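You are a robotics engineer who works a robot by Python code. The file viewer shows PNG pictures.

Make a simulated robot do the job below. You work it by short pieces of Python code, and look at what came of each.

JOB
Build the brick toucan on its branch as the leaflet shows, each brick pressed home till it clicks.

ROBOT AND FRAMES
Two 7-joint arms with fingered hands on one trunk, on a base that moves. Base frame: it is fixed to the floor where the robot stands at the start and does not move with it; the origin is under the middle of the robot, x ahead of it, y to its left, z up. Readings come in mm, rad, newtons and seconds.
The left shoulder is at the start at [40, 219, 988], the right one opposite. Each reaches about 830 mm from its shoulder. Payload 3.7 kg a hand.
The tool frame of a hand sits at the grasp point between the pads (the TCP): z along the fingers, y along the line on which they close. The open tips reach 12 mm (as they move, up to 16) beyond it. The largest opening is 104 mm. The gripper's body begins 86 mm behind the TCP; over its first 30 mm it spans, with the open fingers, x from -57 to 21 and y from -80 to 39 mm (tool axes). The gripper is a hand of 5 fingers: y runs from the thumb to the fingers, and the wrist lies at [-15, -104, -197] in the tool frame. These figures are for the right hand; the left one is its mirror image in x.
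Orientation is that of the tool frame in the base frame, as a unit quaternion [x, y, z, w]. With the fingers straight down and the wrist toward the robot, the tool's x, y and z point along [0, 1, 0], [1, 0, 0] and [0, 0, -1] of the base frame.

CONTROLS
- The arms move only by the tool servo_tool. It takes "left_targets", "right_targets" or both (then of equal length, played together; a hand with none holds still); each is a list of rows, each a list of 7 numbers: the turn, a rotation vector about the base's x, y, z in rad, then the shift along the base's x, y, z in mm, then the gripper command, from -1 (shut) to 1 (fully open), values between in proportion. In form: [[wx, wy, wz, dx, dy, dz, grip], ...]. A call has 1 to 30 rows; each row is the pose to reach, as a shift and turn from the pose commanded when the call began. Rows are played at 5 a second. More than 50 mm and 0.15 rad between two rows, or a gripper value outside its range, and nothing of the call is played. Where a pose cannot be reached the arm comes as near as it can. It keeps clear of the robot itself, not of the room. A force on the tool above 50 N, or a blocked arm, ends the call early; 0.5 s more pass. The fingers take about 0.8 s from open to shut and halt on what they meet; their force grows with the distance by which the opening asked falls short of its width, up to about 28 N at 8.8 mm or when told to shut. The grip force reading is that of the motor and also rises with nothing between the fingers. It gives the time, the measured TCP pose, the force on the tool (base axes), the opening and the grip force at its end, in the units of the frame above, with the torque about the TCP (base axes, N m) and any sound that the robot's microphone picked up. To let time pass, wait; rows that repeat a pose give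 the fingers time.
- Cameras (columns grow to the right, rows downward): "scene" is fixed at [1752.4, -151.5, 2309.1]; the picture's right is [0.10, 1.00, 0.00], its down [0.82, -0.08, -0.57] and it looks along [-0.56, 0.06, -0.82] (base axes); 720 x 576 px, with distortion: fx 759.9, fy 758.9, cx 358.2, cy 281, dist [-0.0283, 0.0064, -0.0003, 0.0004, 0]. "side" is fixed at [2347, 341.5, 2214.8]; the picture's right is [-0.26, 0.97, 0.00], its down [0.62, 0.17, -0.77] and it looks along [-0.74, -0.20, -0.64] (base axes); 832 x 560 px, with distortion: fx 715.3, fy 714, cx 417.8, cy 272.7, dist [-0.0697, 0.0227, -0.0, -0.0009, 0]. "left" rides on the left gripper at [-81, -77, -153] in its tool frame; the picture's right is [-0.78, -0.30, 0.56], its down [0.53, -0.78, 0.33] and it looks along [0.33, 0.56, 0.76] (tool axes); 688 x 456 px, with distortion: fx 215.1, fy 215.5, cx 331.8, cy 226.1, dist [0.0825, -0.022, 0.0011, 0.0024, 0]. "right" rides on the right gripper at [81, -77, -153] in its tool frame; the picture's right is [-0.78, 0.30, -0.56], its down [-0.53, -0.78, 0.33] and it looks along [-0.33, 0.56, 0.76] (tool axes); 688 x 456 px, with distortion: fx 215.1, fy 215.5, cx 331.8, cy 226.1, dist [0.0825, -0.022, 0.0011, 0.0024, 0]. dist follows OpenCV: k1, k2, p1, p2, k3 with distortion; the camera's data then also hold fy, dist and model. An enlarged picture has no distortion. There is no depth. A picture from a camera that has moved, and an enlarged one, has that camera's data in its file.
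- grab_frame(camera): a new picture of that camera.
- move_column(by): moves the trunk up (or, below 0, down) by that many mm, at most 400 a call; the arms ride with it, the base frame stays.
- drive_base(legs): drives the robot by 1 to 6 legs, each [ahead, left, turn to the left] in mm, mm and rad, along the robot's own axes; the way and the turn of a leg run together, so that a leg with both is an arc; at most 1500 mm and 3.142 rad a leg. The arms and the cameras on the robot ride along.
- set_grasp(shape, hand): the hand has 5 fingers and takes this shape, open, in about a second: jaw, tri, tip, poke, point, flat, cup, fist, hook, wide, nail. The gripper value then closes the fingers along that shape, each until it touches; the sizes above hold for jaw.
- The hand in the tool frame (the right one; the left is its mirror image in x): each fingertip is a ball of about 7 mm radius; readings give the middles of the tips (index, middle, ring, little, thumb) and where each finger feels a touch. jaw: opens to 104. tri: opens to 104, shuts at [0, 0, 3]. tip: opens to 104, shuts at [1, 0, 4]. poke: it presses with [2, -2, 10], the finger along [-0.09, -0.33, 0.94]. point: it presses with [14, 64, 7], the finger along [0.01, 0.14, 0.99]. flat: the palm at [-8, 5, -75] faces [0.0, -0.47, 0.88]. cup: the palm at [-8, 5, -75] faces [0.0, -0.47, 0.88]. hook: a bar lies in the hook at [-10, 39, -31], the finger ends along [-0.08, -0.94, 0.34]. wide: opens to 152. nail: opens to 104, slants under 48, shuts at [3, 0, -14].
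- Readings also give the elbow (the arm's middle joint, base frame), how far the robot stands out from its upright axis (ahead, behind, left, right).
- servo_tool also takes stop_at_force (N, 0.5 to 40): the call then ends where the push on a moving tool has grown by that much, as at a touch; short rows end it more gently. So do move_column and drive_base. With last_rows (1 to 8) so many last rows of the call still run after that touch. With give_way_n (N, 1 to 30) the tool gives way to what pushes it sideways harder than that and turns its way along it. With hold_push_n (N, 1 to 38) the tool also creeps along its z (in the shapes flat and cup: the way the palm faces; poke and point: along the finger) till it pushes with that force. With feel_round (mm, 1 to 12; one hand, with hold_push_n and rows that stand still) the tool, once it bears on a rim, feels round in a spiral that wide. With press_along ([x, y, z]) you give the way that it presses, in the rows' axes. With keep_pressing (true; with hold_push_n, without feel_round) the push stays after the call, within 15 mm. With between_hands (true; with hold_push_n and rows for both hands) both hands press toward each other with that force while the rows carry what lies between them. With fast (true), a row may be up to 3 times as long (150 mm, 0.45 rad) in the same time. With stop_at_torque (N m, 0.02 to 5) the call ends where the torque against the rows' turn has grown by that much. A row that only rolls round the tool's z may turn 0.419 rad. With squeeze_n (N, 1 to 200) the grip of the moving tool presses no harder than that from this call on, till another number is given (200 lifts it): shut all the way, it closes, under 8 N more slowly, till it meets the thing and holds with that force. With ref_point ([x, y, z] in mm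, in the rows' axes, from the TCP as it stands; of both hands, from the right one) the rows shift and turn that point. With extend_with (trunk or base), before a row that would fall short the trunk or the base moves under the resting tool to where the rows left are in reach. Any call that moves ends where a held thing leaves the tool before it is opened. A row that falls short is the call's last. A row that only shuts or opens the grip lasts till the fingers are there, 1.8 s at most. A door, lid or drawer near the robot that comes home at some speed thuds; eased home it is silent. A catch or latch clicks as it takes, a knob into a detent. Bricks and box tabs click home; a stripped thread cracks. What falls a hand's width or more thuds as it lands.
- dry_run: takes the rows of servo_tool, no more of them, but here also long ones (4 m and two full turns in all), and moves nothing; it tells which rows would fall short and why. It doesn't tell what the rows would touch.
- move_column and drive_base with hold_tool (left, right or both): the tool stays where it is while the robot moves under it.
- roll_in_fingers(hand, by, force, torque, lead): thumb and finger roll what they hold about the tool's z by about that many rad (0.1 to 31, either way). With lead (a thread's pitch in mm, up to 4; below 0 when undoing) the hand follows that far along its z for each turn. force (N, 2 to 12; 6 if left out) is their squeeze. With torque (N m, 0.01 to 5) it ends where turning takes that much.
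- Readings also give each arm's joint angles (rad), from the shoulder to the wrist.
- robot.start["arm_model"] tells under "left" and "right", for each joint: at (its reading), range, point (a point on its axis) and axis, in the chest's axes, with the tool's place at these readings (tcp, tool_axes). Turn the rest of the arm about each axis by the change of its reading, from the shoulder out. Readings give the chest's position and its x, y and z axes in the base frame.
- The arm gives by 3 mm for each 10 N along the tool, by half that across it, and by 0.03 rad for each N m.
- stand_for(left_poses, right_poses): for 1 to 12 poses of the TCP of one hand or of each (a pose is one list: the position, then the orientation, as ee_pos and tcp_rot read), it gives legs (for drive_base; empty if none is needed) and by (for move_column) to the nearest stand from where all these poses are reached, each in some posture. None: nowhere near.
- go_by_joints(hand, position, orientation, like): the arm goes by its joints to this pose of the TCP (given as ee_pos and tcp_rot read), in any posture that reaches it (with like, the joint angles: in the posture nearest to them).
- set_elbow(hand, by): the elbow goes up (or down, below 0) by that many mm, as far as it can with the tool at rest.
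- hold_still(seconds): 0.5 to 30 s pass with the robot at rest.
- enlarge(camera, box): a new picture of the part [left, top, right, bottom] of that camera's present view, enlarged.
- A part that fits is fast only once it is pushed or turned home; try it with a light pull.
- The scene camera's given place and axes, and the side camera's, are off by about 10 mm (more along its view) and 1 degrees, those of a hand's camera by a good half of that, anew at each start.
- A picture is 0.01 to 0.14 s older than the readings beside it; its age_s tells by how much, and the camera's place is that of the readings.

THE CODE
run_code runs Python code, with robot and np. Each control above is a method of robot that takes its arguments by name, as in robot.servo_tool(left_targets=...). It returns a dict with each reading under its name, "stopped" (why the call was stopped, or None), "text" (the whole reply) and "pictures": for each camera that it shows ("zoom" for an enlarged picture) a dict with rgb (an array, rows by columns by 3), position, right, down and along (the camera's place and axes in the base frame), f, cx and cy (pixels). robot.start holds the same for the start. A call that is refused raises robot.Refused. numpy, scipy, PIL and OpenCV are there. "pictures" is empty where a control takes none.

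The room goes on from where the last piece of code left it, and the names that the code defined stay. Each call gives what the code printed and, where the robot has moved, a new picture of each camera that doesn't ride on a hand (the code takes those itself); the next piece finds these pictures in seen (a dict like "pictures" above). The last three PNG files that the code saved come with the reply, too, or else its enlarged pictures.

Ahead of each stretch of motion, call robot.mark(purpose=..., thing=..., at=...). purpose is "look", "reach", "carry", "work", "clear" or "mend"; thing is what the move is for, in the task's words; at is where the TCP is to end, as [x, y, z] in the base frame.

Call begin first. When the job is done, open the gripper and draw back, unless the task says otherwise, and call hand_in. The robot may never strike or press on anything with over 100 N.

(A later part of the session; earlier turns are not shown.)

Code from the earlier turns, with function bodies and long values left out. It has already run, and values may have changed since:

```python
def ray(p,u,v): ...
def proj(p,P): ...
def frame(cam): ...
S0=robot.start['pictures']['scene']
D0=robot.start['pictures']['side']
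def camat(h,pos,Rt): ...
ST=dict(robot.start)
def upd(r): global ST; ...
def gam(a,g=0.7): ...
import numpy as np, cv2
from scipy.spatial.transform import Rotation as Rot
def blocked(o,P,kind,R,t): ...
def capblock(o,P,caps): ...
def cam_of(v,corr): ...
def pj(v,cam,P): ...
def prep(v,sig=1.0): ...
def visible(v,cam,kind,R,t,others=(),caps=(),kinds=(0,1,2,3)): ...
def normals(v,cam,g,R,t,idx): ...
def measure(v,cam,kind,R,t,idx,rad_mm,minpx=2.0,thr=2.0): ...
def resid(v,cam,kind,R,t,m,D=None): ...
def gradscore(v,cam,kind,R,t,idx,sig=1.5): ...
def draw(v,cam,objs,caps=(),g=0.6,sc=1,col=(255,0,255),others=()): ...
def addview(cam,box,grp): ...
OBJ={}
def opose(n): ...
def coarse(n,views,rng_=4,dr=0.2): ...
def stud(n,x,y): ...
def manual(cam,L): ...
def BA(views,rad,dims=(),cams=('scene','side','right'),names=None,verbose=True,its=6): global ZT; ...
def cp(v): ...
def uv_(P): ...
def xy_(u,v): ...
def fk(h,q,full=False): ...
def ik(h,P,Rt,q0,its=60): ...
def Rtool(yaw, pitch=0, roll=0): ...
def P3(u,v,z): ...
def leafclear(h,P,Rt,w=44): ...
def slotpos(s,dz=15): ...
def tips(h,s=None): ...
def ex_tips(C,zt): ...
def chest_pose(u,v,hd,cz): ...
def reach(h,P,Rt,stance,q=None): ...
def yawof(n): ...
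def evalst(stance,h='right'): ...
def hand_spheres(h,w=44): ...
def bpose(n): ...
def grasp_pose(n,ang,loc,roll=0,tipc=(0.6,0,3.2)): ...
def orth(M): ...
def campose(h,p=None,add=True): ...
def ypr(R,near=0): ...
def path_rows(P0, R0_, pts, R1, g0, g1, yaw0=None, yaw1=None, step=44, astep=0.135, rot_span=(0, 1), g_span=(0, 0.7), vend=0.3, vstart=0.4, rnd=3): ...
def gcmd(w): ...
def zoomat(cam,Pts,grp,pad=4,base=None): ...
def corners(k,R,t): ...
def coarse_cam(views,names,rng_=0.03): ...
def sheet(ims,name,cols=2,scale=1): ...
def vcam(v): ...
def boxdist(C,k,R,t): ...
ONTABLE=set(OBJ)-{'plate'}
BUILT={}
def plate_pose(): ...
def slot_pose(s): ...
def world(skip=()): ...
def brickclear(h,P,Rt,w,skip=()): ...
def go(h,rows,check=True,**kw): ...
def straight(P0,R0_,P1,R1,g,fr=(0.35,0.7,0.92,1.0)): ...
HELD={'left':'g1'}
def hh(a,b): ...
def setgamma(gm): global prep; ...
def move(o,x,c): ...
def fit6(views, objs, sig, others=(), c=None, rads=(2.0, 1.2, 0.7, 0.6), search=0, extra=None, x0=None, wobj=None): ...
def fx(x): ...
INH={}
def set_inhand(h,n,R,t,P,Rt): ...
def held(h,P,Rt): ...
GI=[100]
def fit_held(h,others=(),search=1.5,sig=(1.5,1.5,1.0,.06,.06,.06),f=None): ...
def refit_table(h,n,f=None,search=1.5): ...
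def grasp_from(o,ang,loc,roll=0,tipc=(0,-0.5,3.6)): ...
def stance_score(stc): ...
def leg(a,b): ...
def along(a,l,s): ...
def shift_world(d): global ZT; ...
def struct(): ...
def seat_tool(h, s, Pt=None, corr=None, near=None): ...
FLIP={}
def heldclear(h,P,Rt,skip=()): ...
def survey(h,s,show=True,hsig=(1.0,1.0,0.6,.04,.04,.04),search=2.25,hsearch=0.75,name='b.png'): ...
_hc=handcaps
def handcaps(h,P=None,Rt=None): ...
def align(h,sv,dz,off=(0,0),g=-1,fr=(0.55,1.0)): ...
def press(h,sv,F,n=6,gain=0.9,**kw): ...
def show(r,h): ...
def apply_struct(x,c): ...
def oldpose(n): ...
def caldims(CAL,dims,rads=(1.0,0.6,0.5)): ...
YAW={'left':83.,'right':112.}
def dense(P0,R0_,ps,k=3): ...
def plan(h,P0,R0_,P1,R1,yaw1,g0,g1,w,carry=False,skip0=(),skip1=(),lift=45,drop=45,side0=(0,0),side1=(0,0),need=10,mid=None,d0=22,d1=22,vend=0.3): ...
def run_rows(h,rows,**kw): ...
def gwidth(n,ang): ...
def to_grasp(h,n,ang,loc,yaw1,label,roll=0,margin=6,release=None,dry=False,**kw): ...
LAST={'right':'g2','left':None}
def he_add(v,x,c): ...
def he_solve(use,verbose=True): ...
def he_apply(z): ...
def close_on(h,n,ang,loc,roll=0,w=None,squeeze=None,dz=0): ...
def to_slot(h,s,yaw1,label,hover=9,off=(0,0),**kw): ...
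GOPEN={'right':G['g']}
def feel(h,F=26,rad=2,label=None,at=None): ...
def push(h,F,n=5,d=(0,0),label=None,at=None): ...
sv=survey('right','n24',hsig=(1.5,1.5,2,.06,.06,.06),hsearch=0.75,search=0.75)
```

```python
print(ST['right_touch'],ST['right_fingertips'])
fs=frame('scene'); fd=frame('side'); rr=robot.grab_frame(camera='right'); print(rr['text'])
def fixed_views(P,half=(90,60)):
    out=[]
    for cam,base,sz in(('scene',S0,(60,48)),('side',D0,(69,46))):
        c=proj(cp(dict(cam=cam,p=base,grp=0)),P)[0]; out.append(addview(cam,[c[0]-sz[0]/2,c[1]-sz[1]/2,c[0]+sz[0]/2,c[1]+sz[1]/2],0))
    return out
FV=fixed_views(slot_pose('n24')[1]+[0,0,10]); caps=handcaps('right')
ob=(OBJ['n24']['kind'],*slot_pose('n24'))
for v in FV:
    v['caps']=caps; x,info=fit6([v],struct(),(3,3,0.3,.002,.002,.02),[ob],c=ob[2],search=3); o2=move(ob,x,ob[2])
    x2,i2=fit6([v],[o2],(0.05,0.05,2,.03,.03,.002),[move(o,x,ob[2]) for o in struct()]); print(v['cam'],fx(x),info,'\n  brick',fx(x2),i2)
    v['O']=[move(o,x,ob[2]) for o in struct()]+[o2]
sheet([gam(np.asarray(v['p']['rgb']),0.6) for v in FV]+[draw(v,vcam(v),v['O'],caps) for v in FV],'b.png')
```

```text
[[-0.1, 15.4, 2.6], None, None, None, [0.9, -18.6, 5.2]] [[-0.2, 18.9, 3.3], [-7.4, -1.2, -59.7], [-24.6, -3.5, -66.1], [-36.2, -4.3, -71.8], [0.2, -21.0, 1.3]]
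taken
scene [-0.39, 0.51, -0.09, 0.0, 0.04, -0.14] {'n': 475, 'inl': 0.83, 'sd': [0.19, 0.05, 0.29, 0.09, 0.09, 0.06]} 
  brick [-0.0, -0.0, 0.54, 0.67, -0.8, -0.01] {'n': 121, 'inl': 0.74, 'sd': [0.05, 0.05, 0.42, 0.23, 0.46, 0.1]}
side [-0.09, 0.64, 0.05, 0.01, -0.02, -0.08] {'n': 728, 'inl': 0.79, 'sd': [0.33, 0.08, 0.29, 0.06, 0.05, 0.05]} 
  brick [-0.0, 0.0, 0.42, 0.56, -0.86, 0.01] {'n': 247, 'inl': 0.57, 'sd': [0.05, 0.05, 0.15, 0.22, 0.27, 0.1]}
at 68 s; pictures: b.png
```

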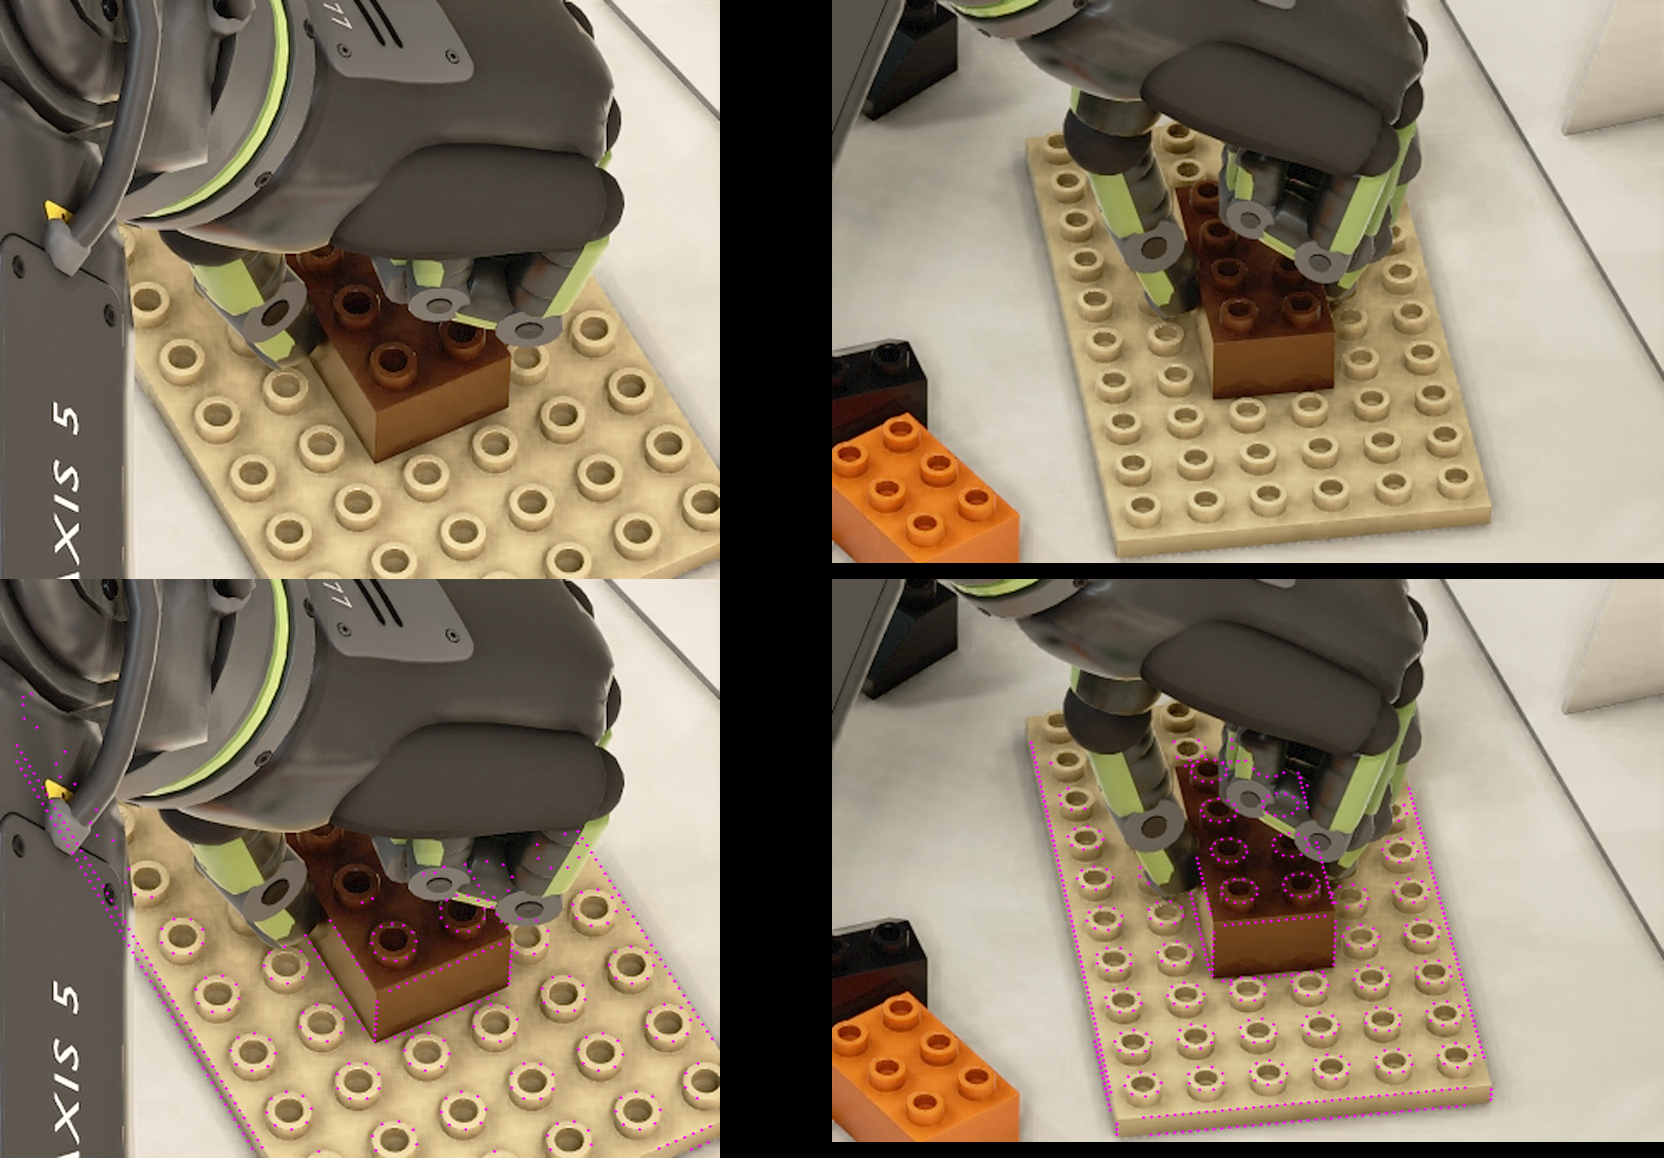

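```python
import re,ast
def cmd_offset(h):
    # commanded minus measured TCP position, from dry runs (nothing moves)
    out=[]
    for d in (0,0.25,0.5,0.75):
        t=robot.dry_run(**{h+'_targets':[[0,0,0,d,d,d,-1]]})['text']
        m=re.search(h+r' fingertips at the last pose.*?: (\[\[.*?\]\])',t); out.append(np.array(ast.literal_eval(m.group(1)))-d)
    T=np.mean(out,0); P,Rt=campose(h); return (T-(np.array(ST[h+'_fingertips'])@Rt.T+P))
print(cmd_offset('right')); print(cmd_offset('left'))
```

```text
[[ -0.32   0.1  -18.57]
 [  0.26   0.02 -19.6 ]
 [  0.09   0.23 -18.8 ]
 [  0.44   0.23 -19.46]
 [  0.24   0.27 -19.28]]
[[ 0.37  3.14 -0.32]
 [ 0.05  2.59 -1.16]
 [ 0.11  2.78 -0.69]
 [ 0.15  3.09 -1.26]
 [ 0.58  2.41 -0.66]]
at 68 s; pictures: scene, side
```

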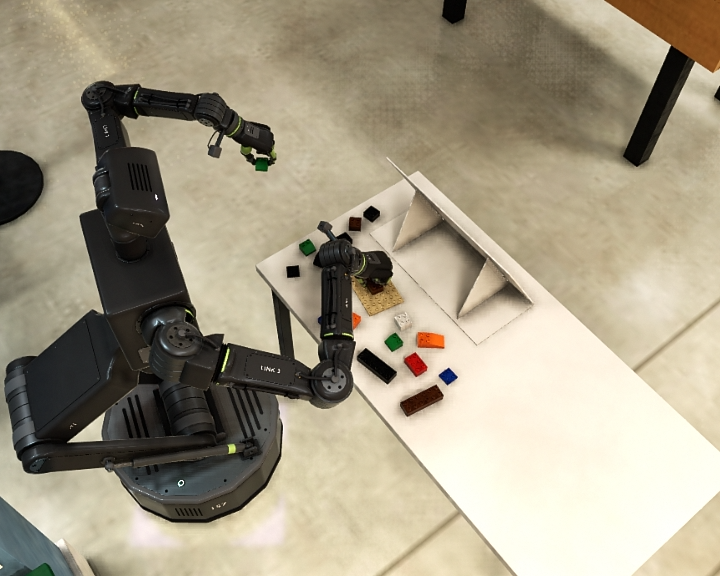

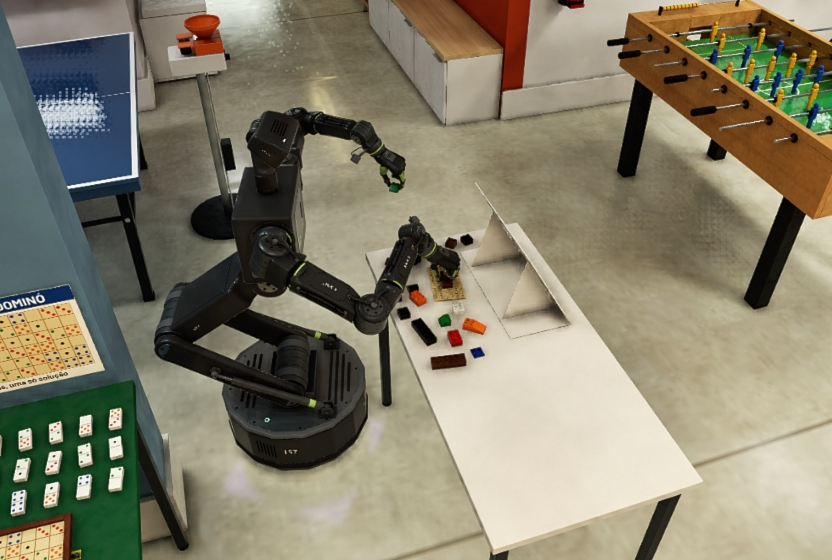

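```python
apply_struct(sv['x'],sv['c'])
P,Rt=campose('right'); co=cmd_offset('right').mean(0); R,t=slot_pose('n24')
tgt=t+R@np.array([15.,0,0])*(1 if (R[:,0]@plate_pose()[1][:,0])>0 else -1)+[0,0,19.2+4.5+11+4]
d=tgt-(P+co); u=-co[2]-1.5; print(d,u)
rows=[[0,0,0,0,0,u*0.6,-1],[0,0,0,0,0,u,-1],[0,0,0,0,0,u,gcmd(40)],[0,0,0,d[0]*0.2,d[1]*0.2,d[2]-4,gcmd(40)],[0,0,0,*d,gcmd(40)],[0,0,0,*d,-1]]
robot.mark(purpose='work',thing='brown 2x4 brick (step 2): press its high end home',at=[float(x) for x in tgt-[0,0,4]])
r=go('right',[[float(x) for x in q] for q in rows],check=False); show(r,'right'); print(campose('right')[0]-tgt)
r=push('right',26,7); print(r.get('right_touch'))
def check_fixed(n,s,name='b.png',sig=(0.05,0.05,2,.03,.03,.002),h='right',pics=True):
    ob=(OBJ[n]['kind'],*slot_pose(s)); FV=fixed_views(ob[2]+[0,0,5]); caps=handcaps('right')+handcaps('left'); S=[o for o in struct() if np.linalg.norm(o[2]-ob[2])>1 or o[0]!=ob[0]]; Rp=plate_pose()[1]
    for v in FV:
        v['caps']=caps; x,info=fit6([v],S,(3,3,0.3,.002,.002,.02),[ob],c=ob[2],search=2.25); o2=move(ob,x,ob[2])
        x2,i2=fit6([v],[o2],sig,[move(o,x,ob[2]) for o in S]); print(v['cam'],'struct',fx(x),info.get('inl'),' brick',fx(np.r_[Rp.T@x2[:3],Rp.T@x2[3:]]),i2)
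        v['O']=[move(o,x,ob[2]) for o in S]+[o2]
    if pics: sheet([gam(np.asarray(v['p']['rgb']),0.55)[:563] for v in FV],name)
check_fixed('n24','n24')
```

```text
[14.89  5.13 42.48] 17.63978756417987
t 72.7 stop: None | pos [715.9, 1.7, 786.8] F [0.1, -0.5, 0.1] T [-0.02, 0.01, 0.01] w 0.0 ff 25.8 {}
t 72.7 stop: None | pos [715.9, 1.7, 786.8] F [0.1, -0.5, 0.1] T [-0.02, 0.01, 0.01] w 0.0 ff 25.8 {}
[] None [1.6, 5.0, 4.4] [-0.2, -7.1, 3.6]
[ 1.09 -1.27  1.36]
t 75.0 stop: None | pos [714.4, 2.3, 765.5] F [-0.1, 0.4, 12.9] T [0.08, -0.01, 0.01] w 0.0 ff 28.1 {}
[] [0.83, -1.71, 10.98] [6.4, -22.2, -8.1] [-3.8, 15.1, -8.3]
took 2.3
[[8.6, -15.3, -5.2], None, None, None, [-0.8, 6.9, -7.1]]
scene struct [1.77, -1.04, -0.09, -0.01, 0.02, -0.56] 0.81  brick [-0.0, -0.01, 0.17, -0.25, -0.34, -0.02] {'n': 60, 'inl': 0.78, 'sd': [0.05, 0.05, 0.49, 0.44, 0.59, 0.11]}
side struct [1.98, -0.91, -0.01, 0.01, -0.02, -0.5] 0.83  brick [-0.0, -0.0, 0.04, -0.5, -0.37, -0.01] {'n': 120, 'inl': 0.67, 'sd': [0.05, 0.05, 0.64, 0.34, 0.82, 0.1]}
at 75 s; pictures: scene, side, b.png
```

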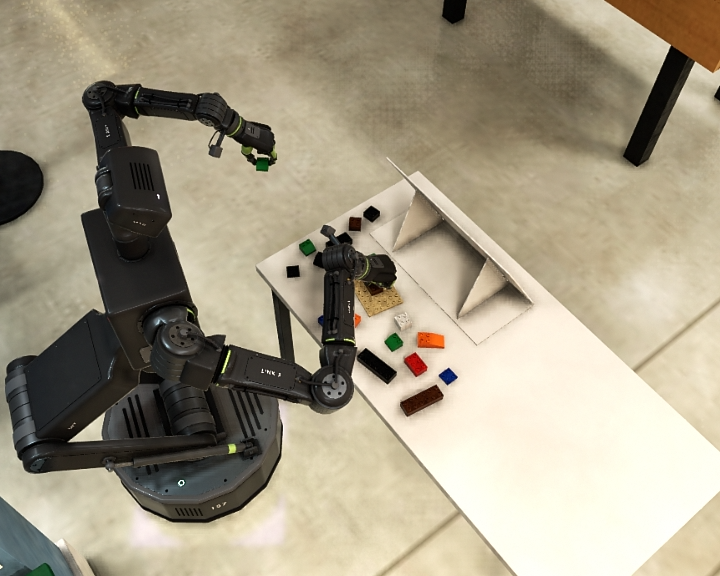

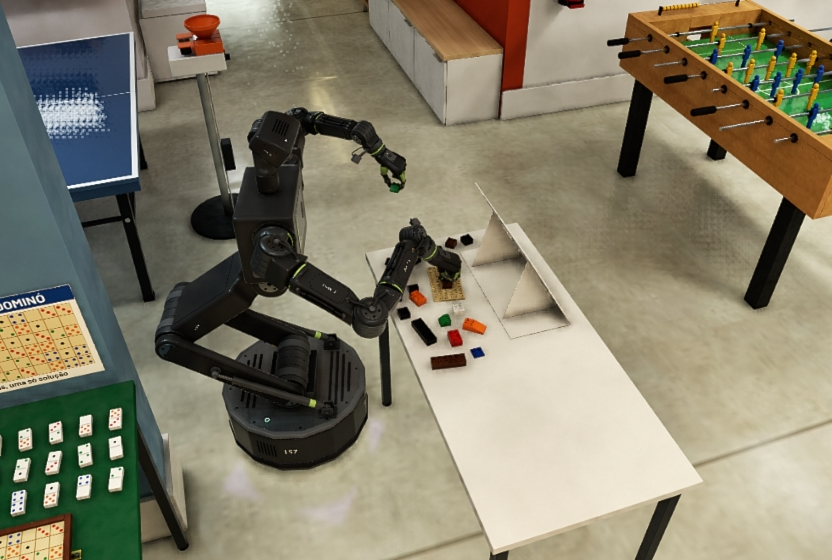

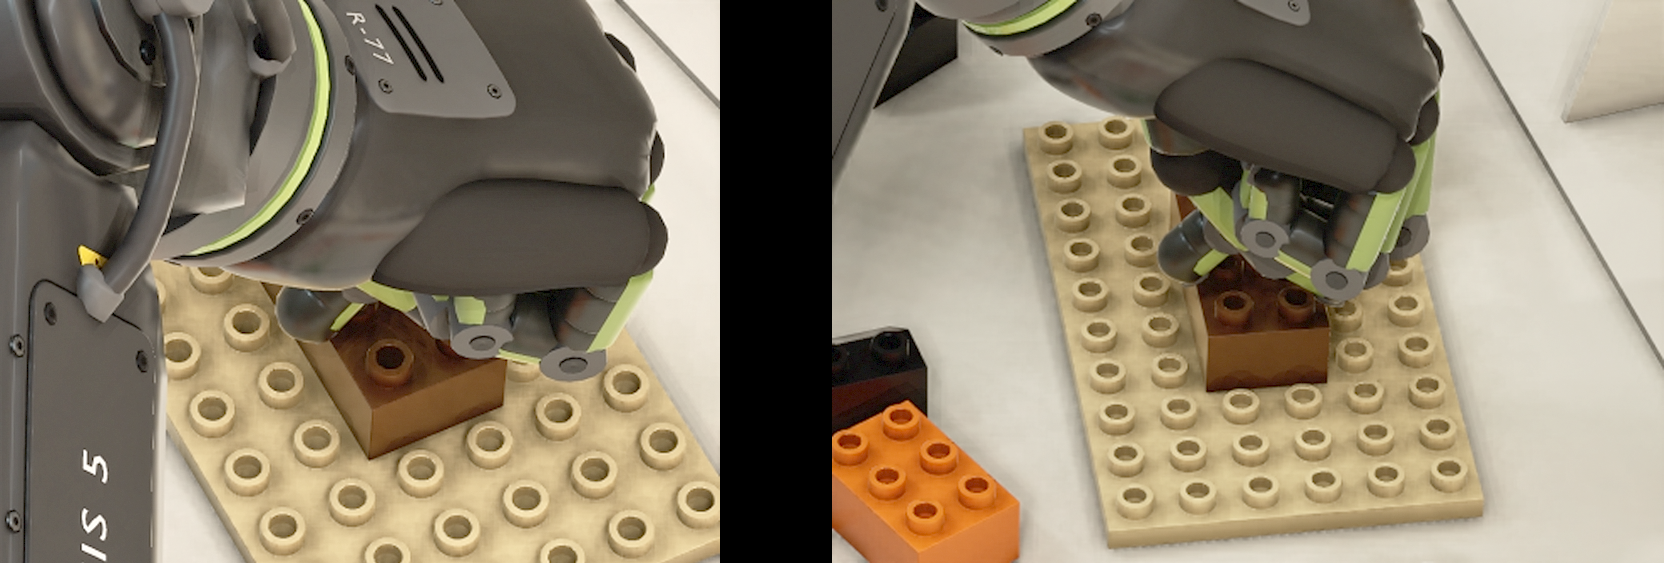

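```python
apply_struct(np.array([1.85,-1.0,0,0,0,np.radians(-0.53)]),slot_pose('n24')[1])
P,Rt=campose('right'); co=cmd_offset('right').mean(0); print(co)
R,t=slot_pose('n24'); Rp=plate_pose()[1]
Pg=t+Rp@np.array([5.,0.5,15.5+3.6]); Pc=P+co; up=t[2]+19.2+4.5+11+6-Pc[2]
robot.mark(purpose='mend',thing='brown 2x4 brick (step 2): grip higher to press it home',at=[float(x) for x in Pg])
d=Pg-Pc
rows=[[0,0,0,0,0,up*0.5,-1],[0,0,0,0,0,up,-1],[0,0,0,d[0],d[1],up,gcmd(44)],[0,0,0,d[0],d[1],up,gcmd(44)]]
r=go('right',[[float(x) for x in q] for q in rows],check=False); show(r,'right')
def survey_struct(h,S,c,show=True,search=2.25,sig=(2,2,1.2,.006,.006,.015)):
    f=frame(h); P,Rt=campose(h,f); caps=handcaps(h,P,Rt); GI[0]+=1
    vs=[zoomat(h,c+np.array([[x,y,z] for x in(-35,35) for y in(-35,35) for z in(-10,20)]),GI[0],2,f),zoomat(h,np.vstack([corners(*o) for o in S]),GI[0],2,f)]
    for v in vs: v['caps']=caps
    x,info=fit6(vs,S,sig,[opose(n) for n in ONTABLE],c=c,search=search); print('struct',fx(x),info)
    if show: sheet([draw(v,vcam(v),[move(o,x,c) for o in S],caps) for v in vs],'b.png')
    return x,vs,P,Rt
x,vs,P,Rt=survey_struct('right',struct(),t)
ob=move((OBJ['n24']['kind'],R,t),x,t)
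x2,i2=fit6(vs,[ob],(0.05,0.05,2,.03,.03,.002),[move(o,x,t) for o in struct()]); print('brick',fx(np.r_[Rp.T@x2[:3],Rp.T@x2[3:]]),i2)
```

```text
[-0.59 -2.33 -7.64]
t 76.3 stop: None | pos [707.0, -2.4, 786.7] F [0.0, 0.4, -0.5] T [0.05, 0.0, -0.03] w 37.0 ff 0.0 {}
t 76.3 stop: None | pos [707.0, -2.4, 786.7] F [0.0, 0.4, -0.5] T [0.05, 0.0, -0.03] w 37.0 ff 0.0 {}
[] None [-0.6, 28.3, 4.2] [-0.1, -29.2, 3.8]
struct [0.72, -1.06, -0.65, 0.16, 0.12, -0.55] {'n': 1499, 'inl': 0.82, 'sd': [0.03, 0.04, 0.09, 0.09, 0.09, 0.03]}
brick [-0.01, -0.0, 0.29, -0.43, 0.0, 0.0] {'n': 603, 'inl': 0.9, 'sd': [0.04, 0.05, 0.12, 0.16, 0.12, 0.08]}
at 76 s; pictures: scene, side, b.png
```

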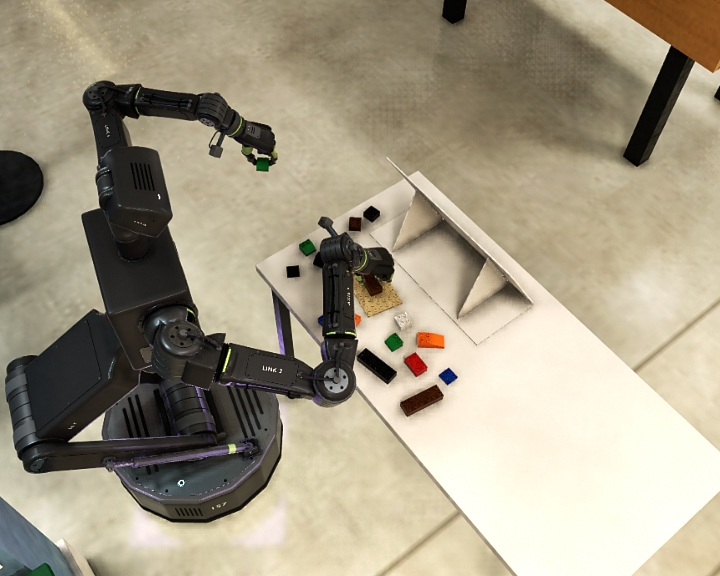

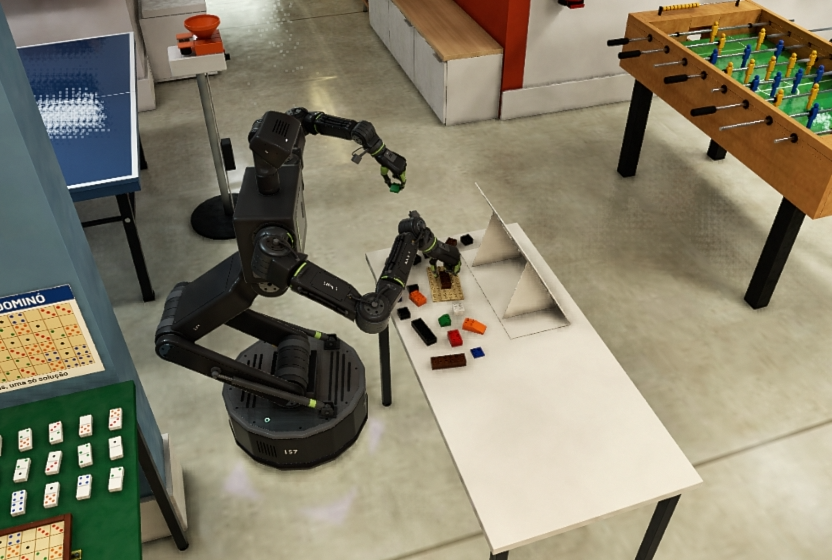

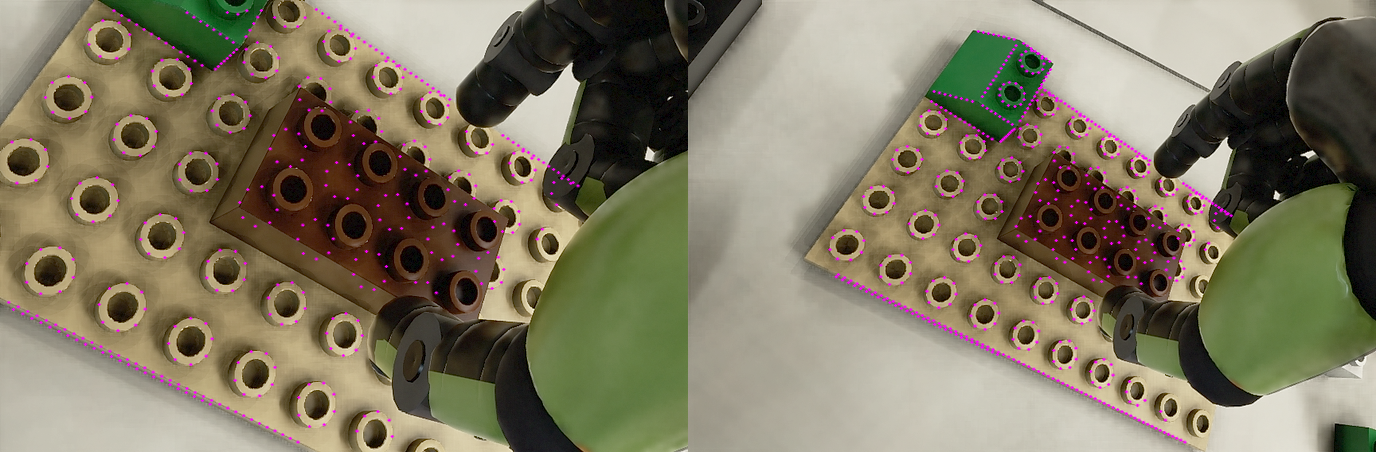

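```python
Pg=ob[2]+Rp@np.array([0.5,0.5,15.7+3.6]); apply_struct(x,t); Rg=Rtool(yawof('plate')+90)
rows=straight(P,Rt,Pg,Rg,gcmd(44),fr=(0.55,0.9,1.0)); rows+=[rows[-1],rows[-1][:6]+[-1]]
r=go('right',rows,check=False); Pc,Rc=campose('right'); print(Pc-Pg,r.get('right_touch'))
set_inhand('right','n24',ob[1],ob[2],Pc,Rc); FLIP['n24']=0
r=push('right',26,7,label='brown 2x4 brick (step 2)',at=Pg); print(r.get('right_touch'))
sv=survey('right','n24',hsig=(1.5,1.5,2,.06,.06,.06),hsearch=1.5)
```

```text
t 78.7 stop: None | pos [703.9, -7.0, 766.1] F [-0.3, 0.3, 0.1] T [0.01, -0.03, 0.01] w 23.1 ff 28.2 {}
[ 0.27 -0.65  1.23] [[1.3, 16.4, 3.1], None, None, None, [0.1, -15.6, 3.5]]
t 80.3 stop: None | pos [702.7, -6.6, 763.4] F [3.1, -2.1, 23.5] T [-0.05, -0.01, -0.04] w 23.8 ff 27.7 {'heard': 'click'}
['heard: click'] [2.7, -1.13, 17.95] [1.0, 17.9, 2.8] [-0.5, -21.3, 3.0]
took 1.6
[[1.0, 15.1, 2.2], None, None, None, [-1.8, -17.1, 2.7]]
held [0.97, -1.46, 4.27, -0.87, -0.91, 1.76] {'n': 230, 'inl': 0.77, 'sd': [0.08, 0.18, 0.28, 0.25, 0.24, 0.14]} in tool [-0.02 -1.82 16.23]
struct [0.31, -2.32, 0.66, 0.01, 0.11, 1.62] {'n': 1182, 'inl': 0.79, 'sd': [0.03, 0.05, 0.1, 0.09, 0.1, 0.04]} 
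 brick off seat (plate XYZ) [ 0.06 -0.05  0.02] turn [ 0.02 -0.21  0.02]
at 80 s; pictures: scene, side, b.png
```

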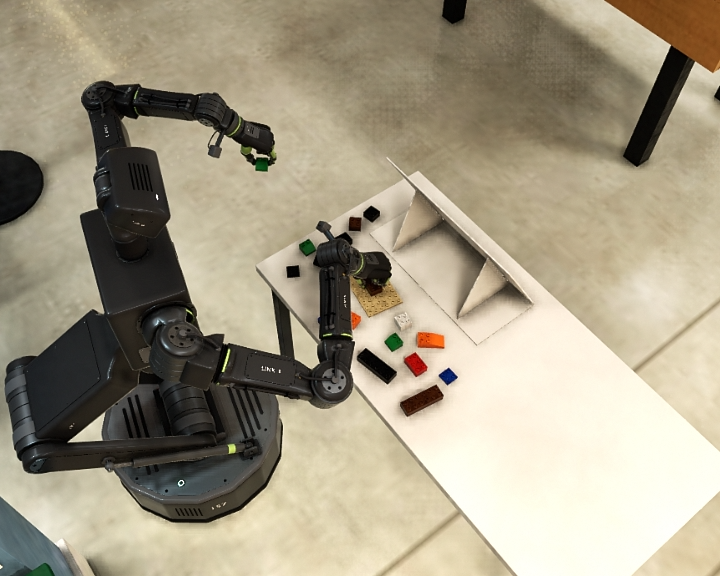

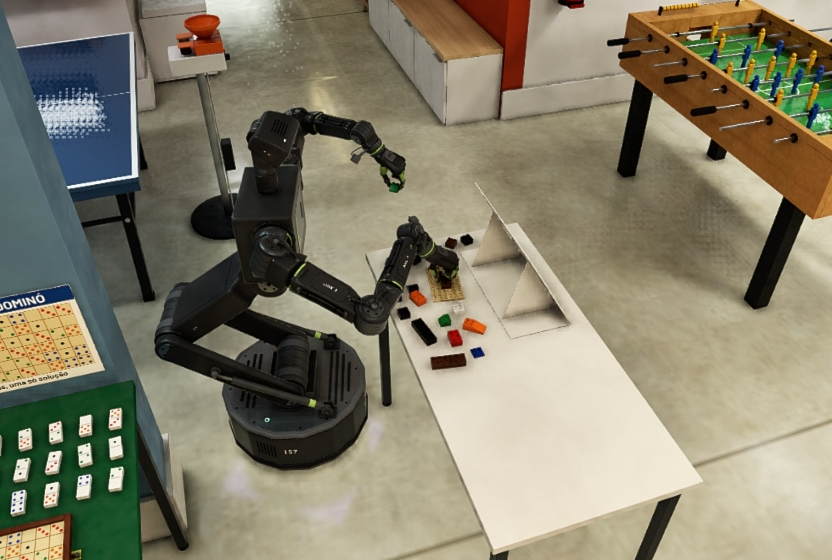

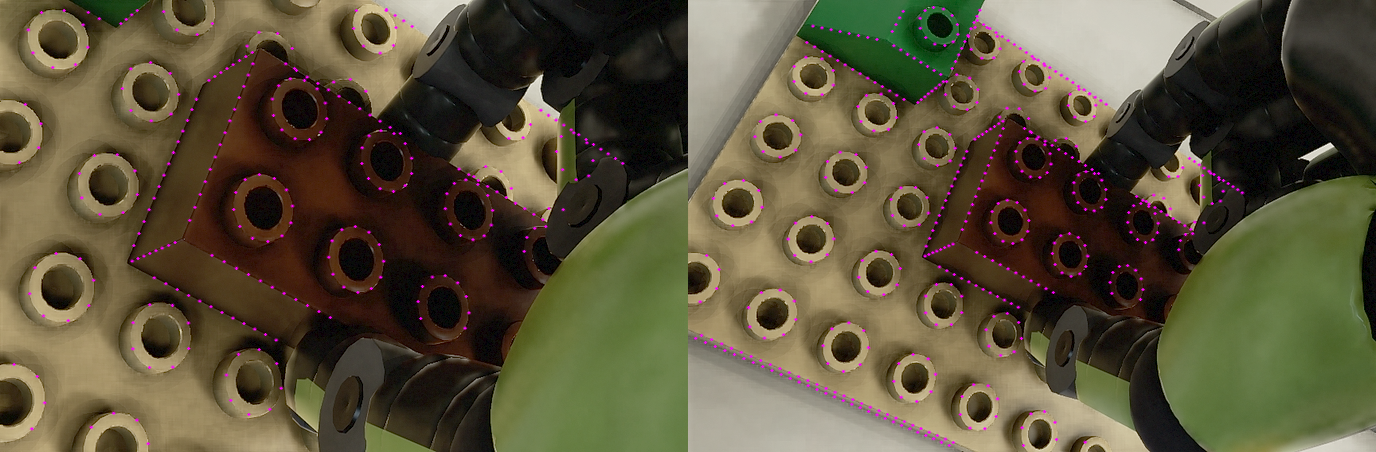

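```python
def seated(h,s,sv):
    apply_struct(sv['x'],sv['c']); BUILT[HELD.pop(h)]=s
seated('right','n24',sv)
def release_rows(h,w):
    co=cmd_offset(h).mean(0); u=max(0,-co[2]-1.0); rows=[]
    if u>2: rows=[[0,0,0,0,0,u*0.6,-1],[0,0,0,0,0,u,-1]]
    rows+=[[0,0,0,0,0,u,gcmd(w)]]
    return [[float(x) for x in r] for r in rows],co
def shifted(rows,d): return [[*r[:3],*[float(a) for a in np.array(r[3:6])+d],r[6]] for r in rows]
def to_grasp(h,n,ang,loc,yaw1,label,roll=0,margin=6,release=None,dry=False,above=14,**kw):
    P0,R0_=campose(h); w=gwidth(n,ang)+2*margin
    Pg,Rg=grasp_from(opose(n),ang,loc,roll); g1=gcmd(w); g0=gcmd(release) if release else GOPEN[h]
    print(n,'yaw',round(ypr(Rg,yaw1)[0],1),'finger room',round(brickclear(h,Pg,Rg,w,(n,)),1))
    kw.setdefault('drop',36); kw.setdefault('d1',12)
    rows,ps=plan(h,P0,R0_,Pg+[0,0,above],Rg,yaw1,g0,g1,max(w,release or 0),skip0=(LAST[h],),skip1=(n,),vend=0.45,**kw)
    if release: pre,co=release_rows(h,release); rows=pre+shifted(rows,-co); print('cmd offset',co)
    r=robot.dry_run(**{h+'_targets':rows})
    if dry: print(r['text'].split('\n')[0]); return
    if 'every row is in reach' not in r['text']: raise RuntimeError(r['text'])
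    robot.mark(purpose='reach',thing=label,at=[float(x) for x in Pg])
    r=run_rows(h,rows,check=False); YAW[h]=ypr(Rg,yaw1)[0]; GOPEN[h]=g1; print(r[h+'_joint angles'],r.get('heard'))
    GR[h]=(n,ang,loc,roll)
GR={}
to_grasp('right','n26',90,(0,0,14.5),204,'long brown 2x6 brick',release=44)
v,o,Pc,Rc=refit_table('right','n26',search=3)
vL,oL=fit_held('left')
sheet([draw(v,vcam(v),[o],v['caps']),draw(vL,vcam(vL),[oL],vL['caps'])],'b.png')
```

```text
n26 yaw 203.8 finger room 27.5
plan rows 14 extra 0 clear [26, 23, 36, 44, 35, 34, 34, 34, 35, 33, 31, 27, 36, 31] leaf 92 other hand 267
cmd offset [ -0.3    0.4  -16.73]
t 85.8 stop: None | pos [1029.9, 78.1, 769.5] F [0.6, -0.2, -1.1] T [0.04, 0.0, 0.0] w 43.2 ff 0.1 {}
[1.246, 0.873, -0.901, 0.859, 1.773, -1.834, -1.655] None
n26 on table [0.96, 0.9, -0.07, -0.02, 0.04, 0.05] {'n': 341, 'inl': 0.9, 'sd': [0.11, 0.06, 0.16, 0.1, 0.1, 0.08]}
held [-1.86, 0.21, 0.04, 0.16, 2.55, -0.05] {'n': 74, 'inl': 0.66, 'sd': [0.38, 0.36, 0.58, 0.59, 0.71, 0.48]} in tool [-3.49 -0.31 16.69]
at 86 s; pictures: scene, side, b.png
```

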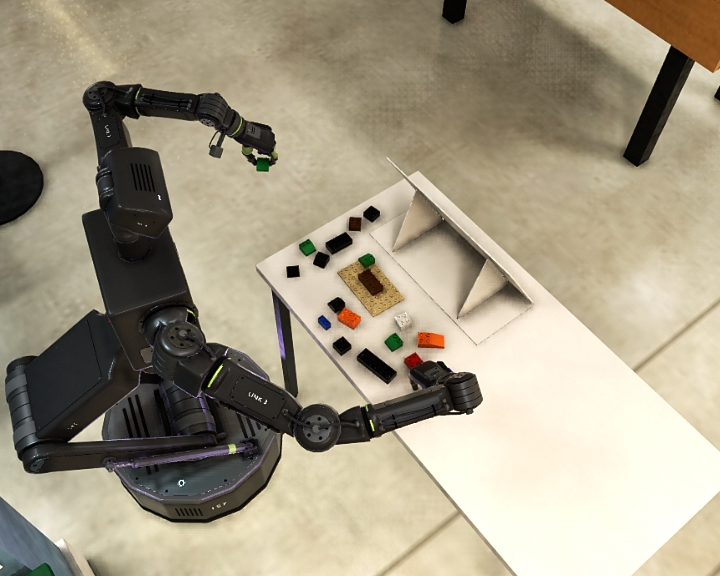

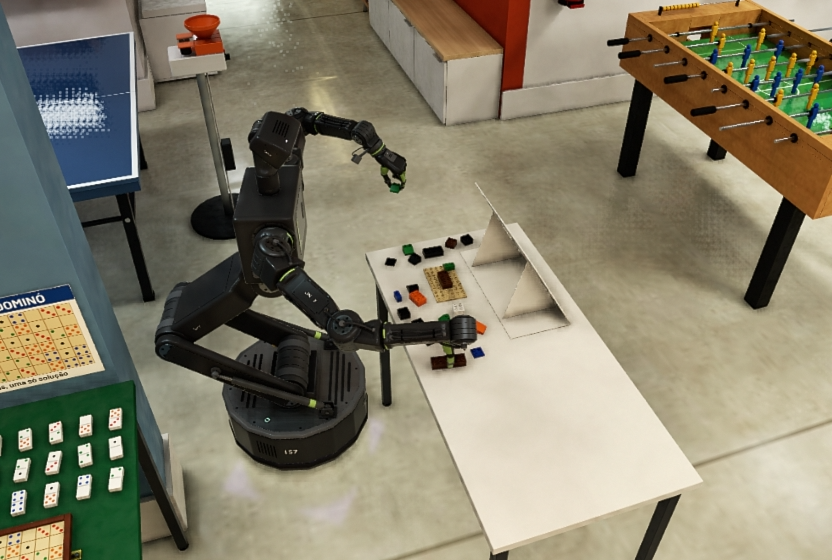

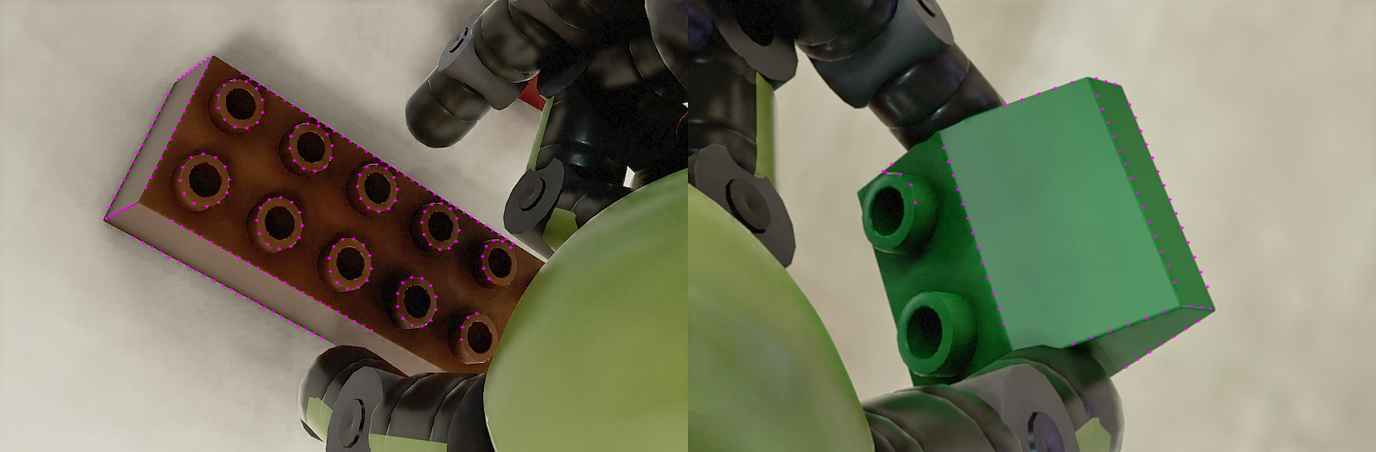

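```python
def handcaps(h,P=None,Rt=None):
    if P is None: P,Rt=campose(h,add=False)
    caps=_hc(h,P,Rt); c=camat(h,P,Rt); o,d=ray(c,*((393,297) if h=='right' else (276,296)))
    return caps+[(o+d*105,21.5 if h=='right' else 19.5)]
def fit_held(h,others=(),search=1.5,sig=(1.5,1.5,1.0,.06,.06,.06),f=None,tilts=(0,),dzs=(0,)):
    f=f or frame(h); P,Rt=campose(h,f); GI[0]+=1; o=held(h,P,Rt)
    v=zoomat(h,corners(*o),GI[0],6,f); v['caps']=handcaps(h,P,Rt); c=P+Rt@np.array([0,0,3.5]); best=None
    for a in tilts:
        for dz in dzs:
            o1=move(o,np.r_[0,0,dz,Rt[:,1]*np.radians(a)],c); x,info=fit6([v],[o1],sig,others,c=c,search=search); sc=info.get('inl',0)*info['n']
            if best is None or sc>best[0]: best=(sc,a,dz,x,info,move(o1,x,c))
    _,a,dz,x,info,o=best; INH[h]=(o[0],Rt.T@o[1],Rt.T@(o[2]-P))
    print('held',a,dz,fx(x),info,'in tool',INH[h][2]); return v,o
vL,oL=fit_held('left',tilts=(-8,-4,0,4,8),sig=(2,2,1.5,.1,.1,.06))
print(np.degrees(Rot.from_matrix(oL[1]).as_euler('zyx')))
sheet([draw(vL,vcam(vL),[oL],vL['caps'],sc=1.3)],'b.png',1)
```

```text
held -4 0 [-0.1, -0.06, 0.06, 0.56, 3.02, -0.24] {'n': 112, 'inl': 0.6, 'sd': [0.28, 0.27, 0.39, 0.45, 0.49, 0.37]} in tool [-3.61 -0.34 16.58]
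[-7.15  0.39  0.06]
at 86 s; pictures: b.png
```

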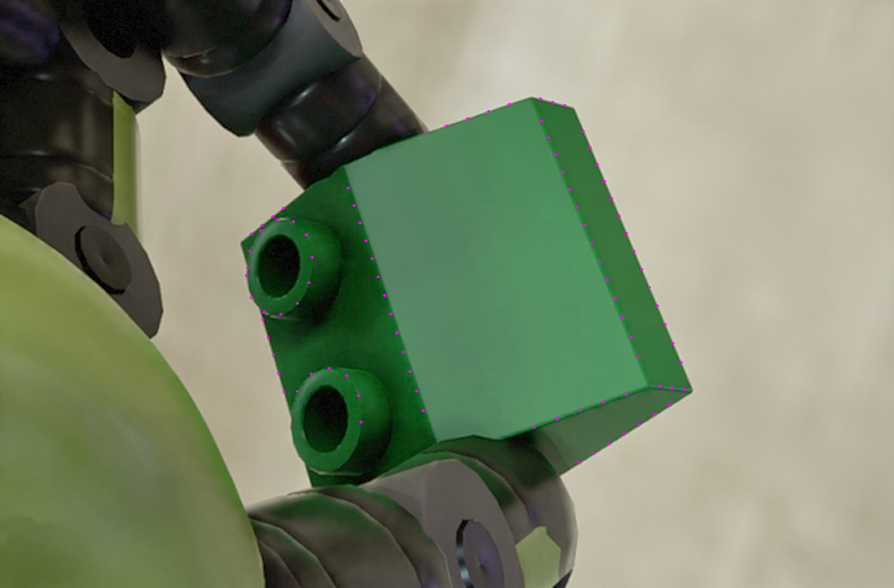

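```python
to_slot('left','gR',112,'second green slope brick (step 2)',hover=11,lift=0,drop=50,d0=1)
sv=survey('left','gR',search=4.5,hsearch=1.5)
```

```text
seat tool [774.33 -13.13 763.09] [112.82   0.03   9.82] finger room at seat 1.9
plan rows 14 extra 0 clear [193, 156, 117, 82, 57, 52, 50, 48, 46, 37, 31, 23, 17, 7] leaf 138 other hand 127
t 89.8 stop: None | pos [774.1, -13.6, 776.4] F [0.8, 0.1, -1.1] T [-0.01, 0.03, 0.0] w 23.3 ff 28.3 {}
[1.569, -0.232, -1.602, 1.223, 0.923, -1.669, 1.468]
held 0 0 [-0.08, -0.03, 0.16, -0.36, 0.85, -0.12] {'n': 113, 'inl': 0.71, 'sd': [0.35, 0.1, 0.36, 0.45, 0.5, 0.37]} in tool [-3.28 -0.34 16.5 ]
struct [-3.01, -0.33, 0.9, 0.13, 0.05, 0.71] {'n': 342, 'inl': 0.28, 'sd': [0.43, 0.23, 0.54, 0.26, 0.27, 0.21]} 
 brick off seat (plate XYZ) [ 1.03 -0.99 11.99] turn [-0.01  0.99 -0.7 ]
at 90 s; pictures: scene, side, b.png
```

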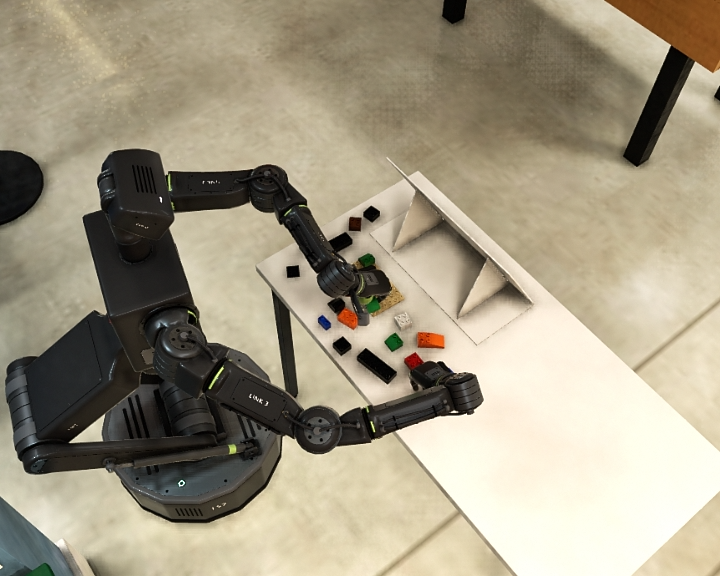

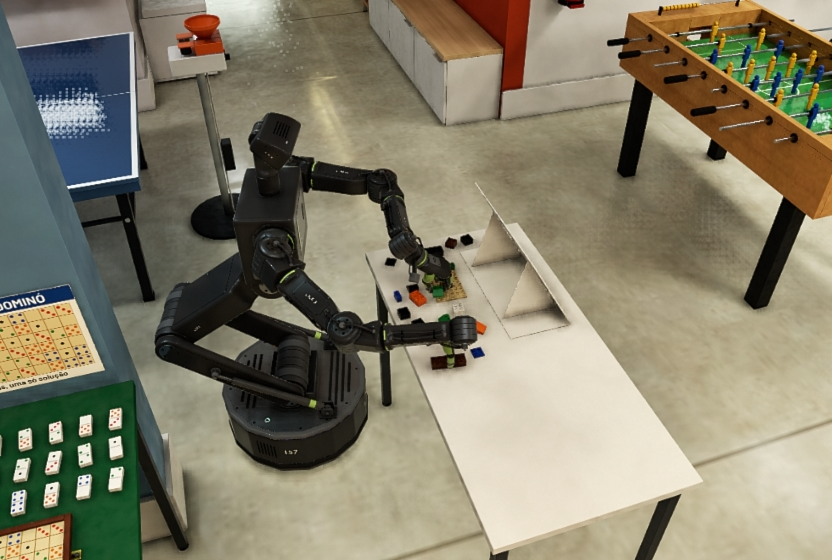

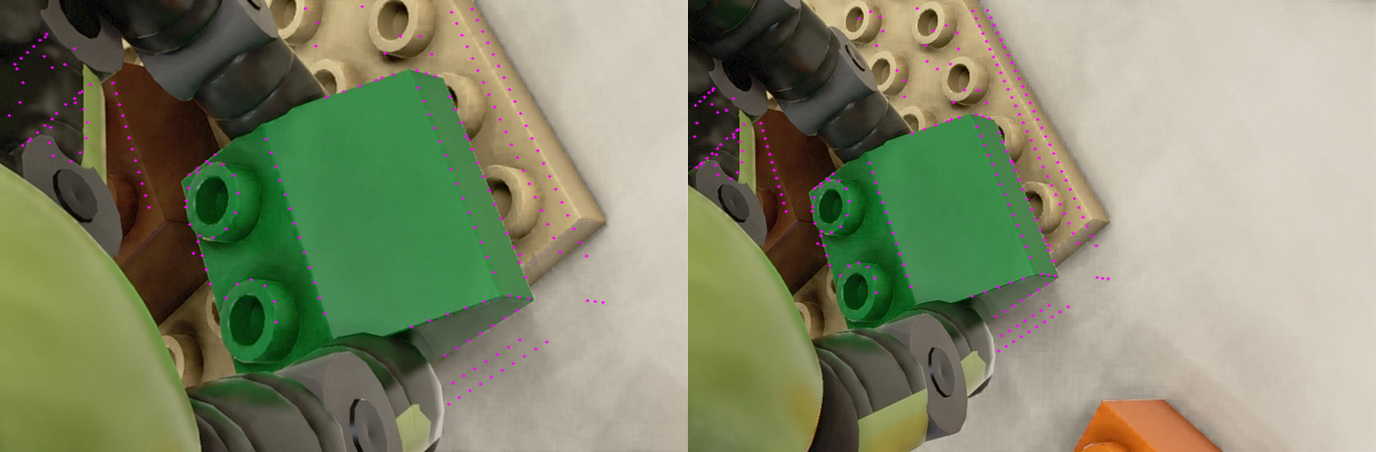

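```python
def wide_find(views,S,c,others=(),R=12,yaws=(-6,-3,0,3,6),step=1.5):
    L=[]
    for v in views:
        cm=vcam(v)
        for i,o in enumerate(S):
            idx=visible(v,cm,*o,[q for j,q in enumerate(S) if j!=i]+list(others),v.get('caps',()))
            if len(idx)>=6: L.append((v,cm,o,idx))
    g=np.arange(-R,R+.01,step)
    sc=sorted([(-sum(gradscore(v,cm,*move(o,np.array([a,b,0,0,0,np.radians(y)]),c),idx,4.0) for v,cm,o,idx in L),a,b,y) for a in g for b in g for y in yaws])
    out=[]
    for s,a,b,y in sc[:40]:
        if any(abs(a-p[0])+abs(b-p[1])<5 for p in out): continue
        x,info=fit6(views,S,(20,20,1.0,.004,.004,.2),others,c=c,x0=[a,b,0,0,0,np.radians(y)]); out.append((a,b,x,info)); print(round(s),a,b,y,fx(x),info)
        if len(out)>=3: break
    return max(out,key=lambda t:t[3].get('inl',0)*t[3]['n'])[2]
c=slot_pose('gR')[1]; oh=sv['oh']
xl=wide_find(sv['views'][1:],struct(),c,[oh],yaws=(-4,0,4))
FV=fixed_views(c+[-15,15,0]); caps=handcaps('left')
for v in FV: v['caps']=caps
xf=wide_find(FV,struct(),c,[oh],yaws=(-4,0,4))
v=sv['views'][2]
sheet([draw(v,vcam(v),[move(o,xl,c) for o in struct()]+[oh],v['caps'])]+[draw(v,vcam(v),[move(o,xf,c) for o in struct()]+[oh],caps) for v in FV],'b.png')
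```

```text
-306 -4.5 7.5 4 [-3.67, 7.72, -0.36, -0.05, -0.05, 6.76] {'n': 424, 'inl': 0.68, 'sd': [0.31, 0.13, 0.39, 0.17, 0.18, 0.11]}
-266 0.0 3.0 4 [-0.14, 3.14, 0.47, -0.0, -0.01, 4.16] {'n': 404, 'inl': 0.26, 'sd': [0.4, 0.2, 0.51, 0.2, 0.2, 0.17]}
-215 1.5 7.5 4 [0.14, 7.54, -1.21, -0.06, -0.04, 3.55] {'n': 401, 'inl': 0.27, 'sd': [0.35, 0.14, 0.43, 0.19, 0.2, 0.14]}
-554 -3.0 7.5 4 [-1.23, 9.09, -0.47, -0.01, -0.01, 6.69] {'n': 820, 'inl': 0.8, 'sd': [0.09, 0.04, 0.12, 0.08, 0.06, 0.05]}
-381 3.0 7.5 4 [2.86, 7.7, -0.01, -0.14, -0.03, 3.92] {'n': 779, 'inl': 0.25, 'sd': [0.21, 0.08, 0.26, 0.14, 0.12, 0.1]}
-349 4.5 -6.0 4 [6.27, -4.99, -0.5, -0.08, 0.05, 6.28] {'n': 640, 'inl': 0.39, 'sd': [0.16, 0.07, 0.19, 0.15, 0.14, 0.13]}
at 90 s; pictures: b.png
```

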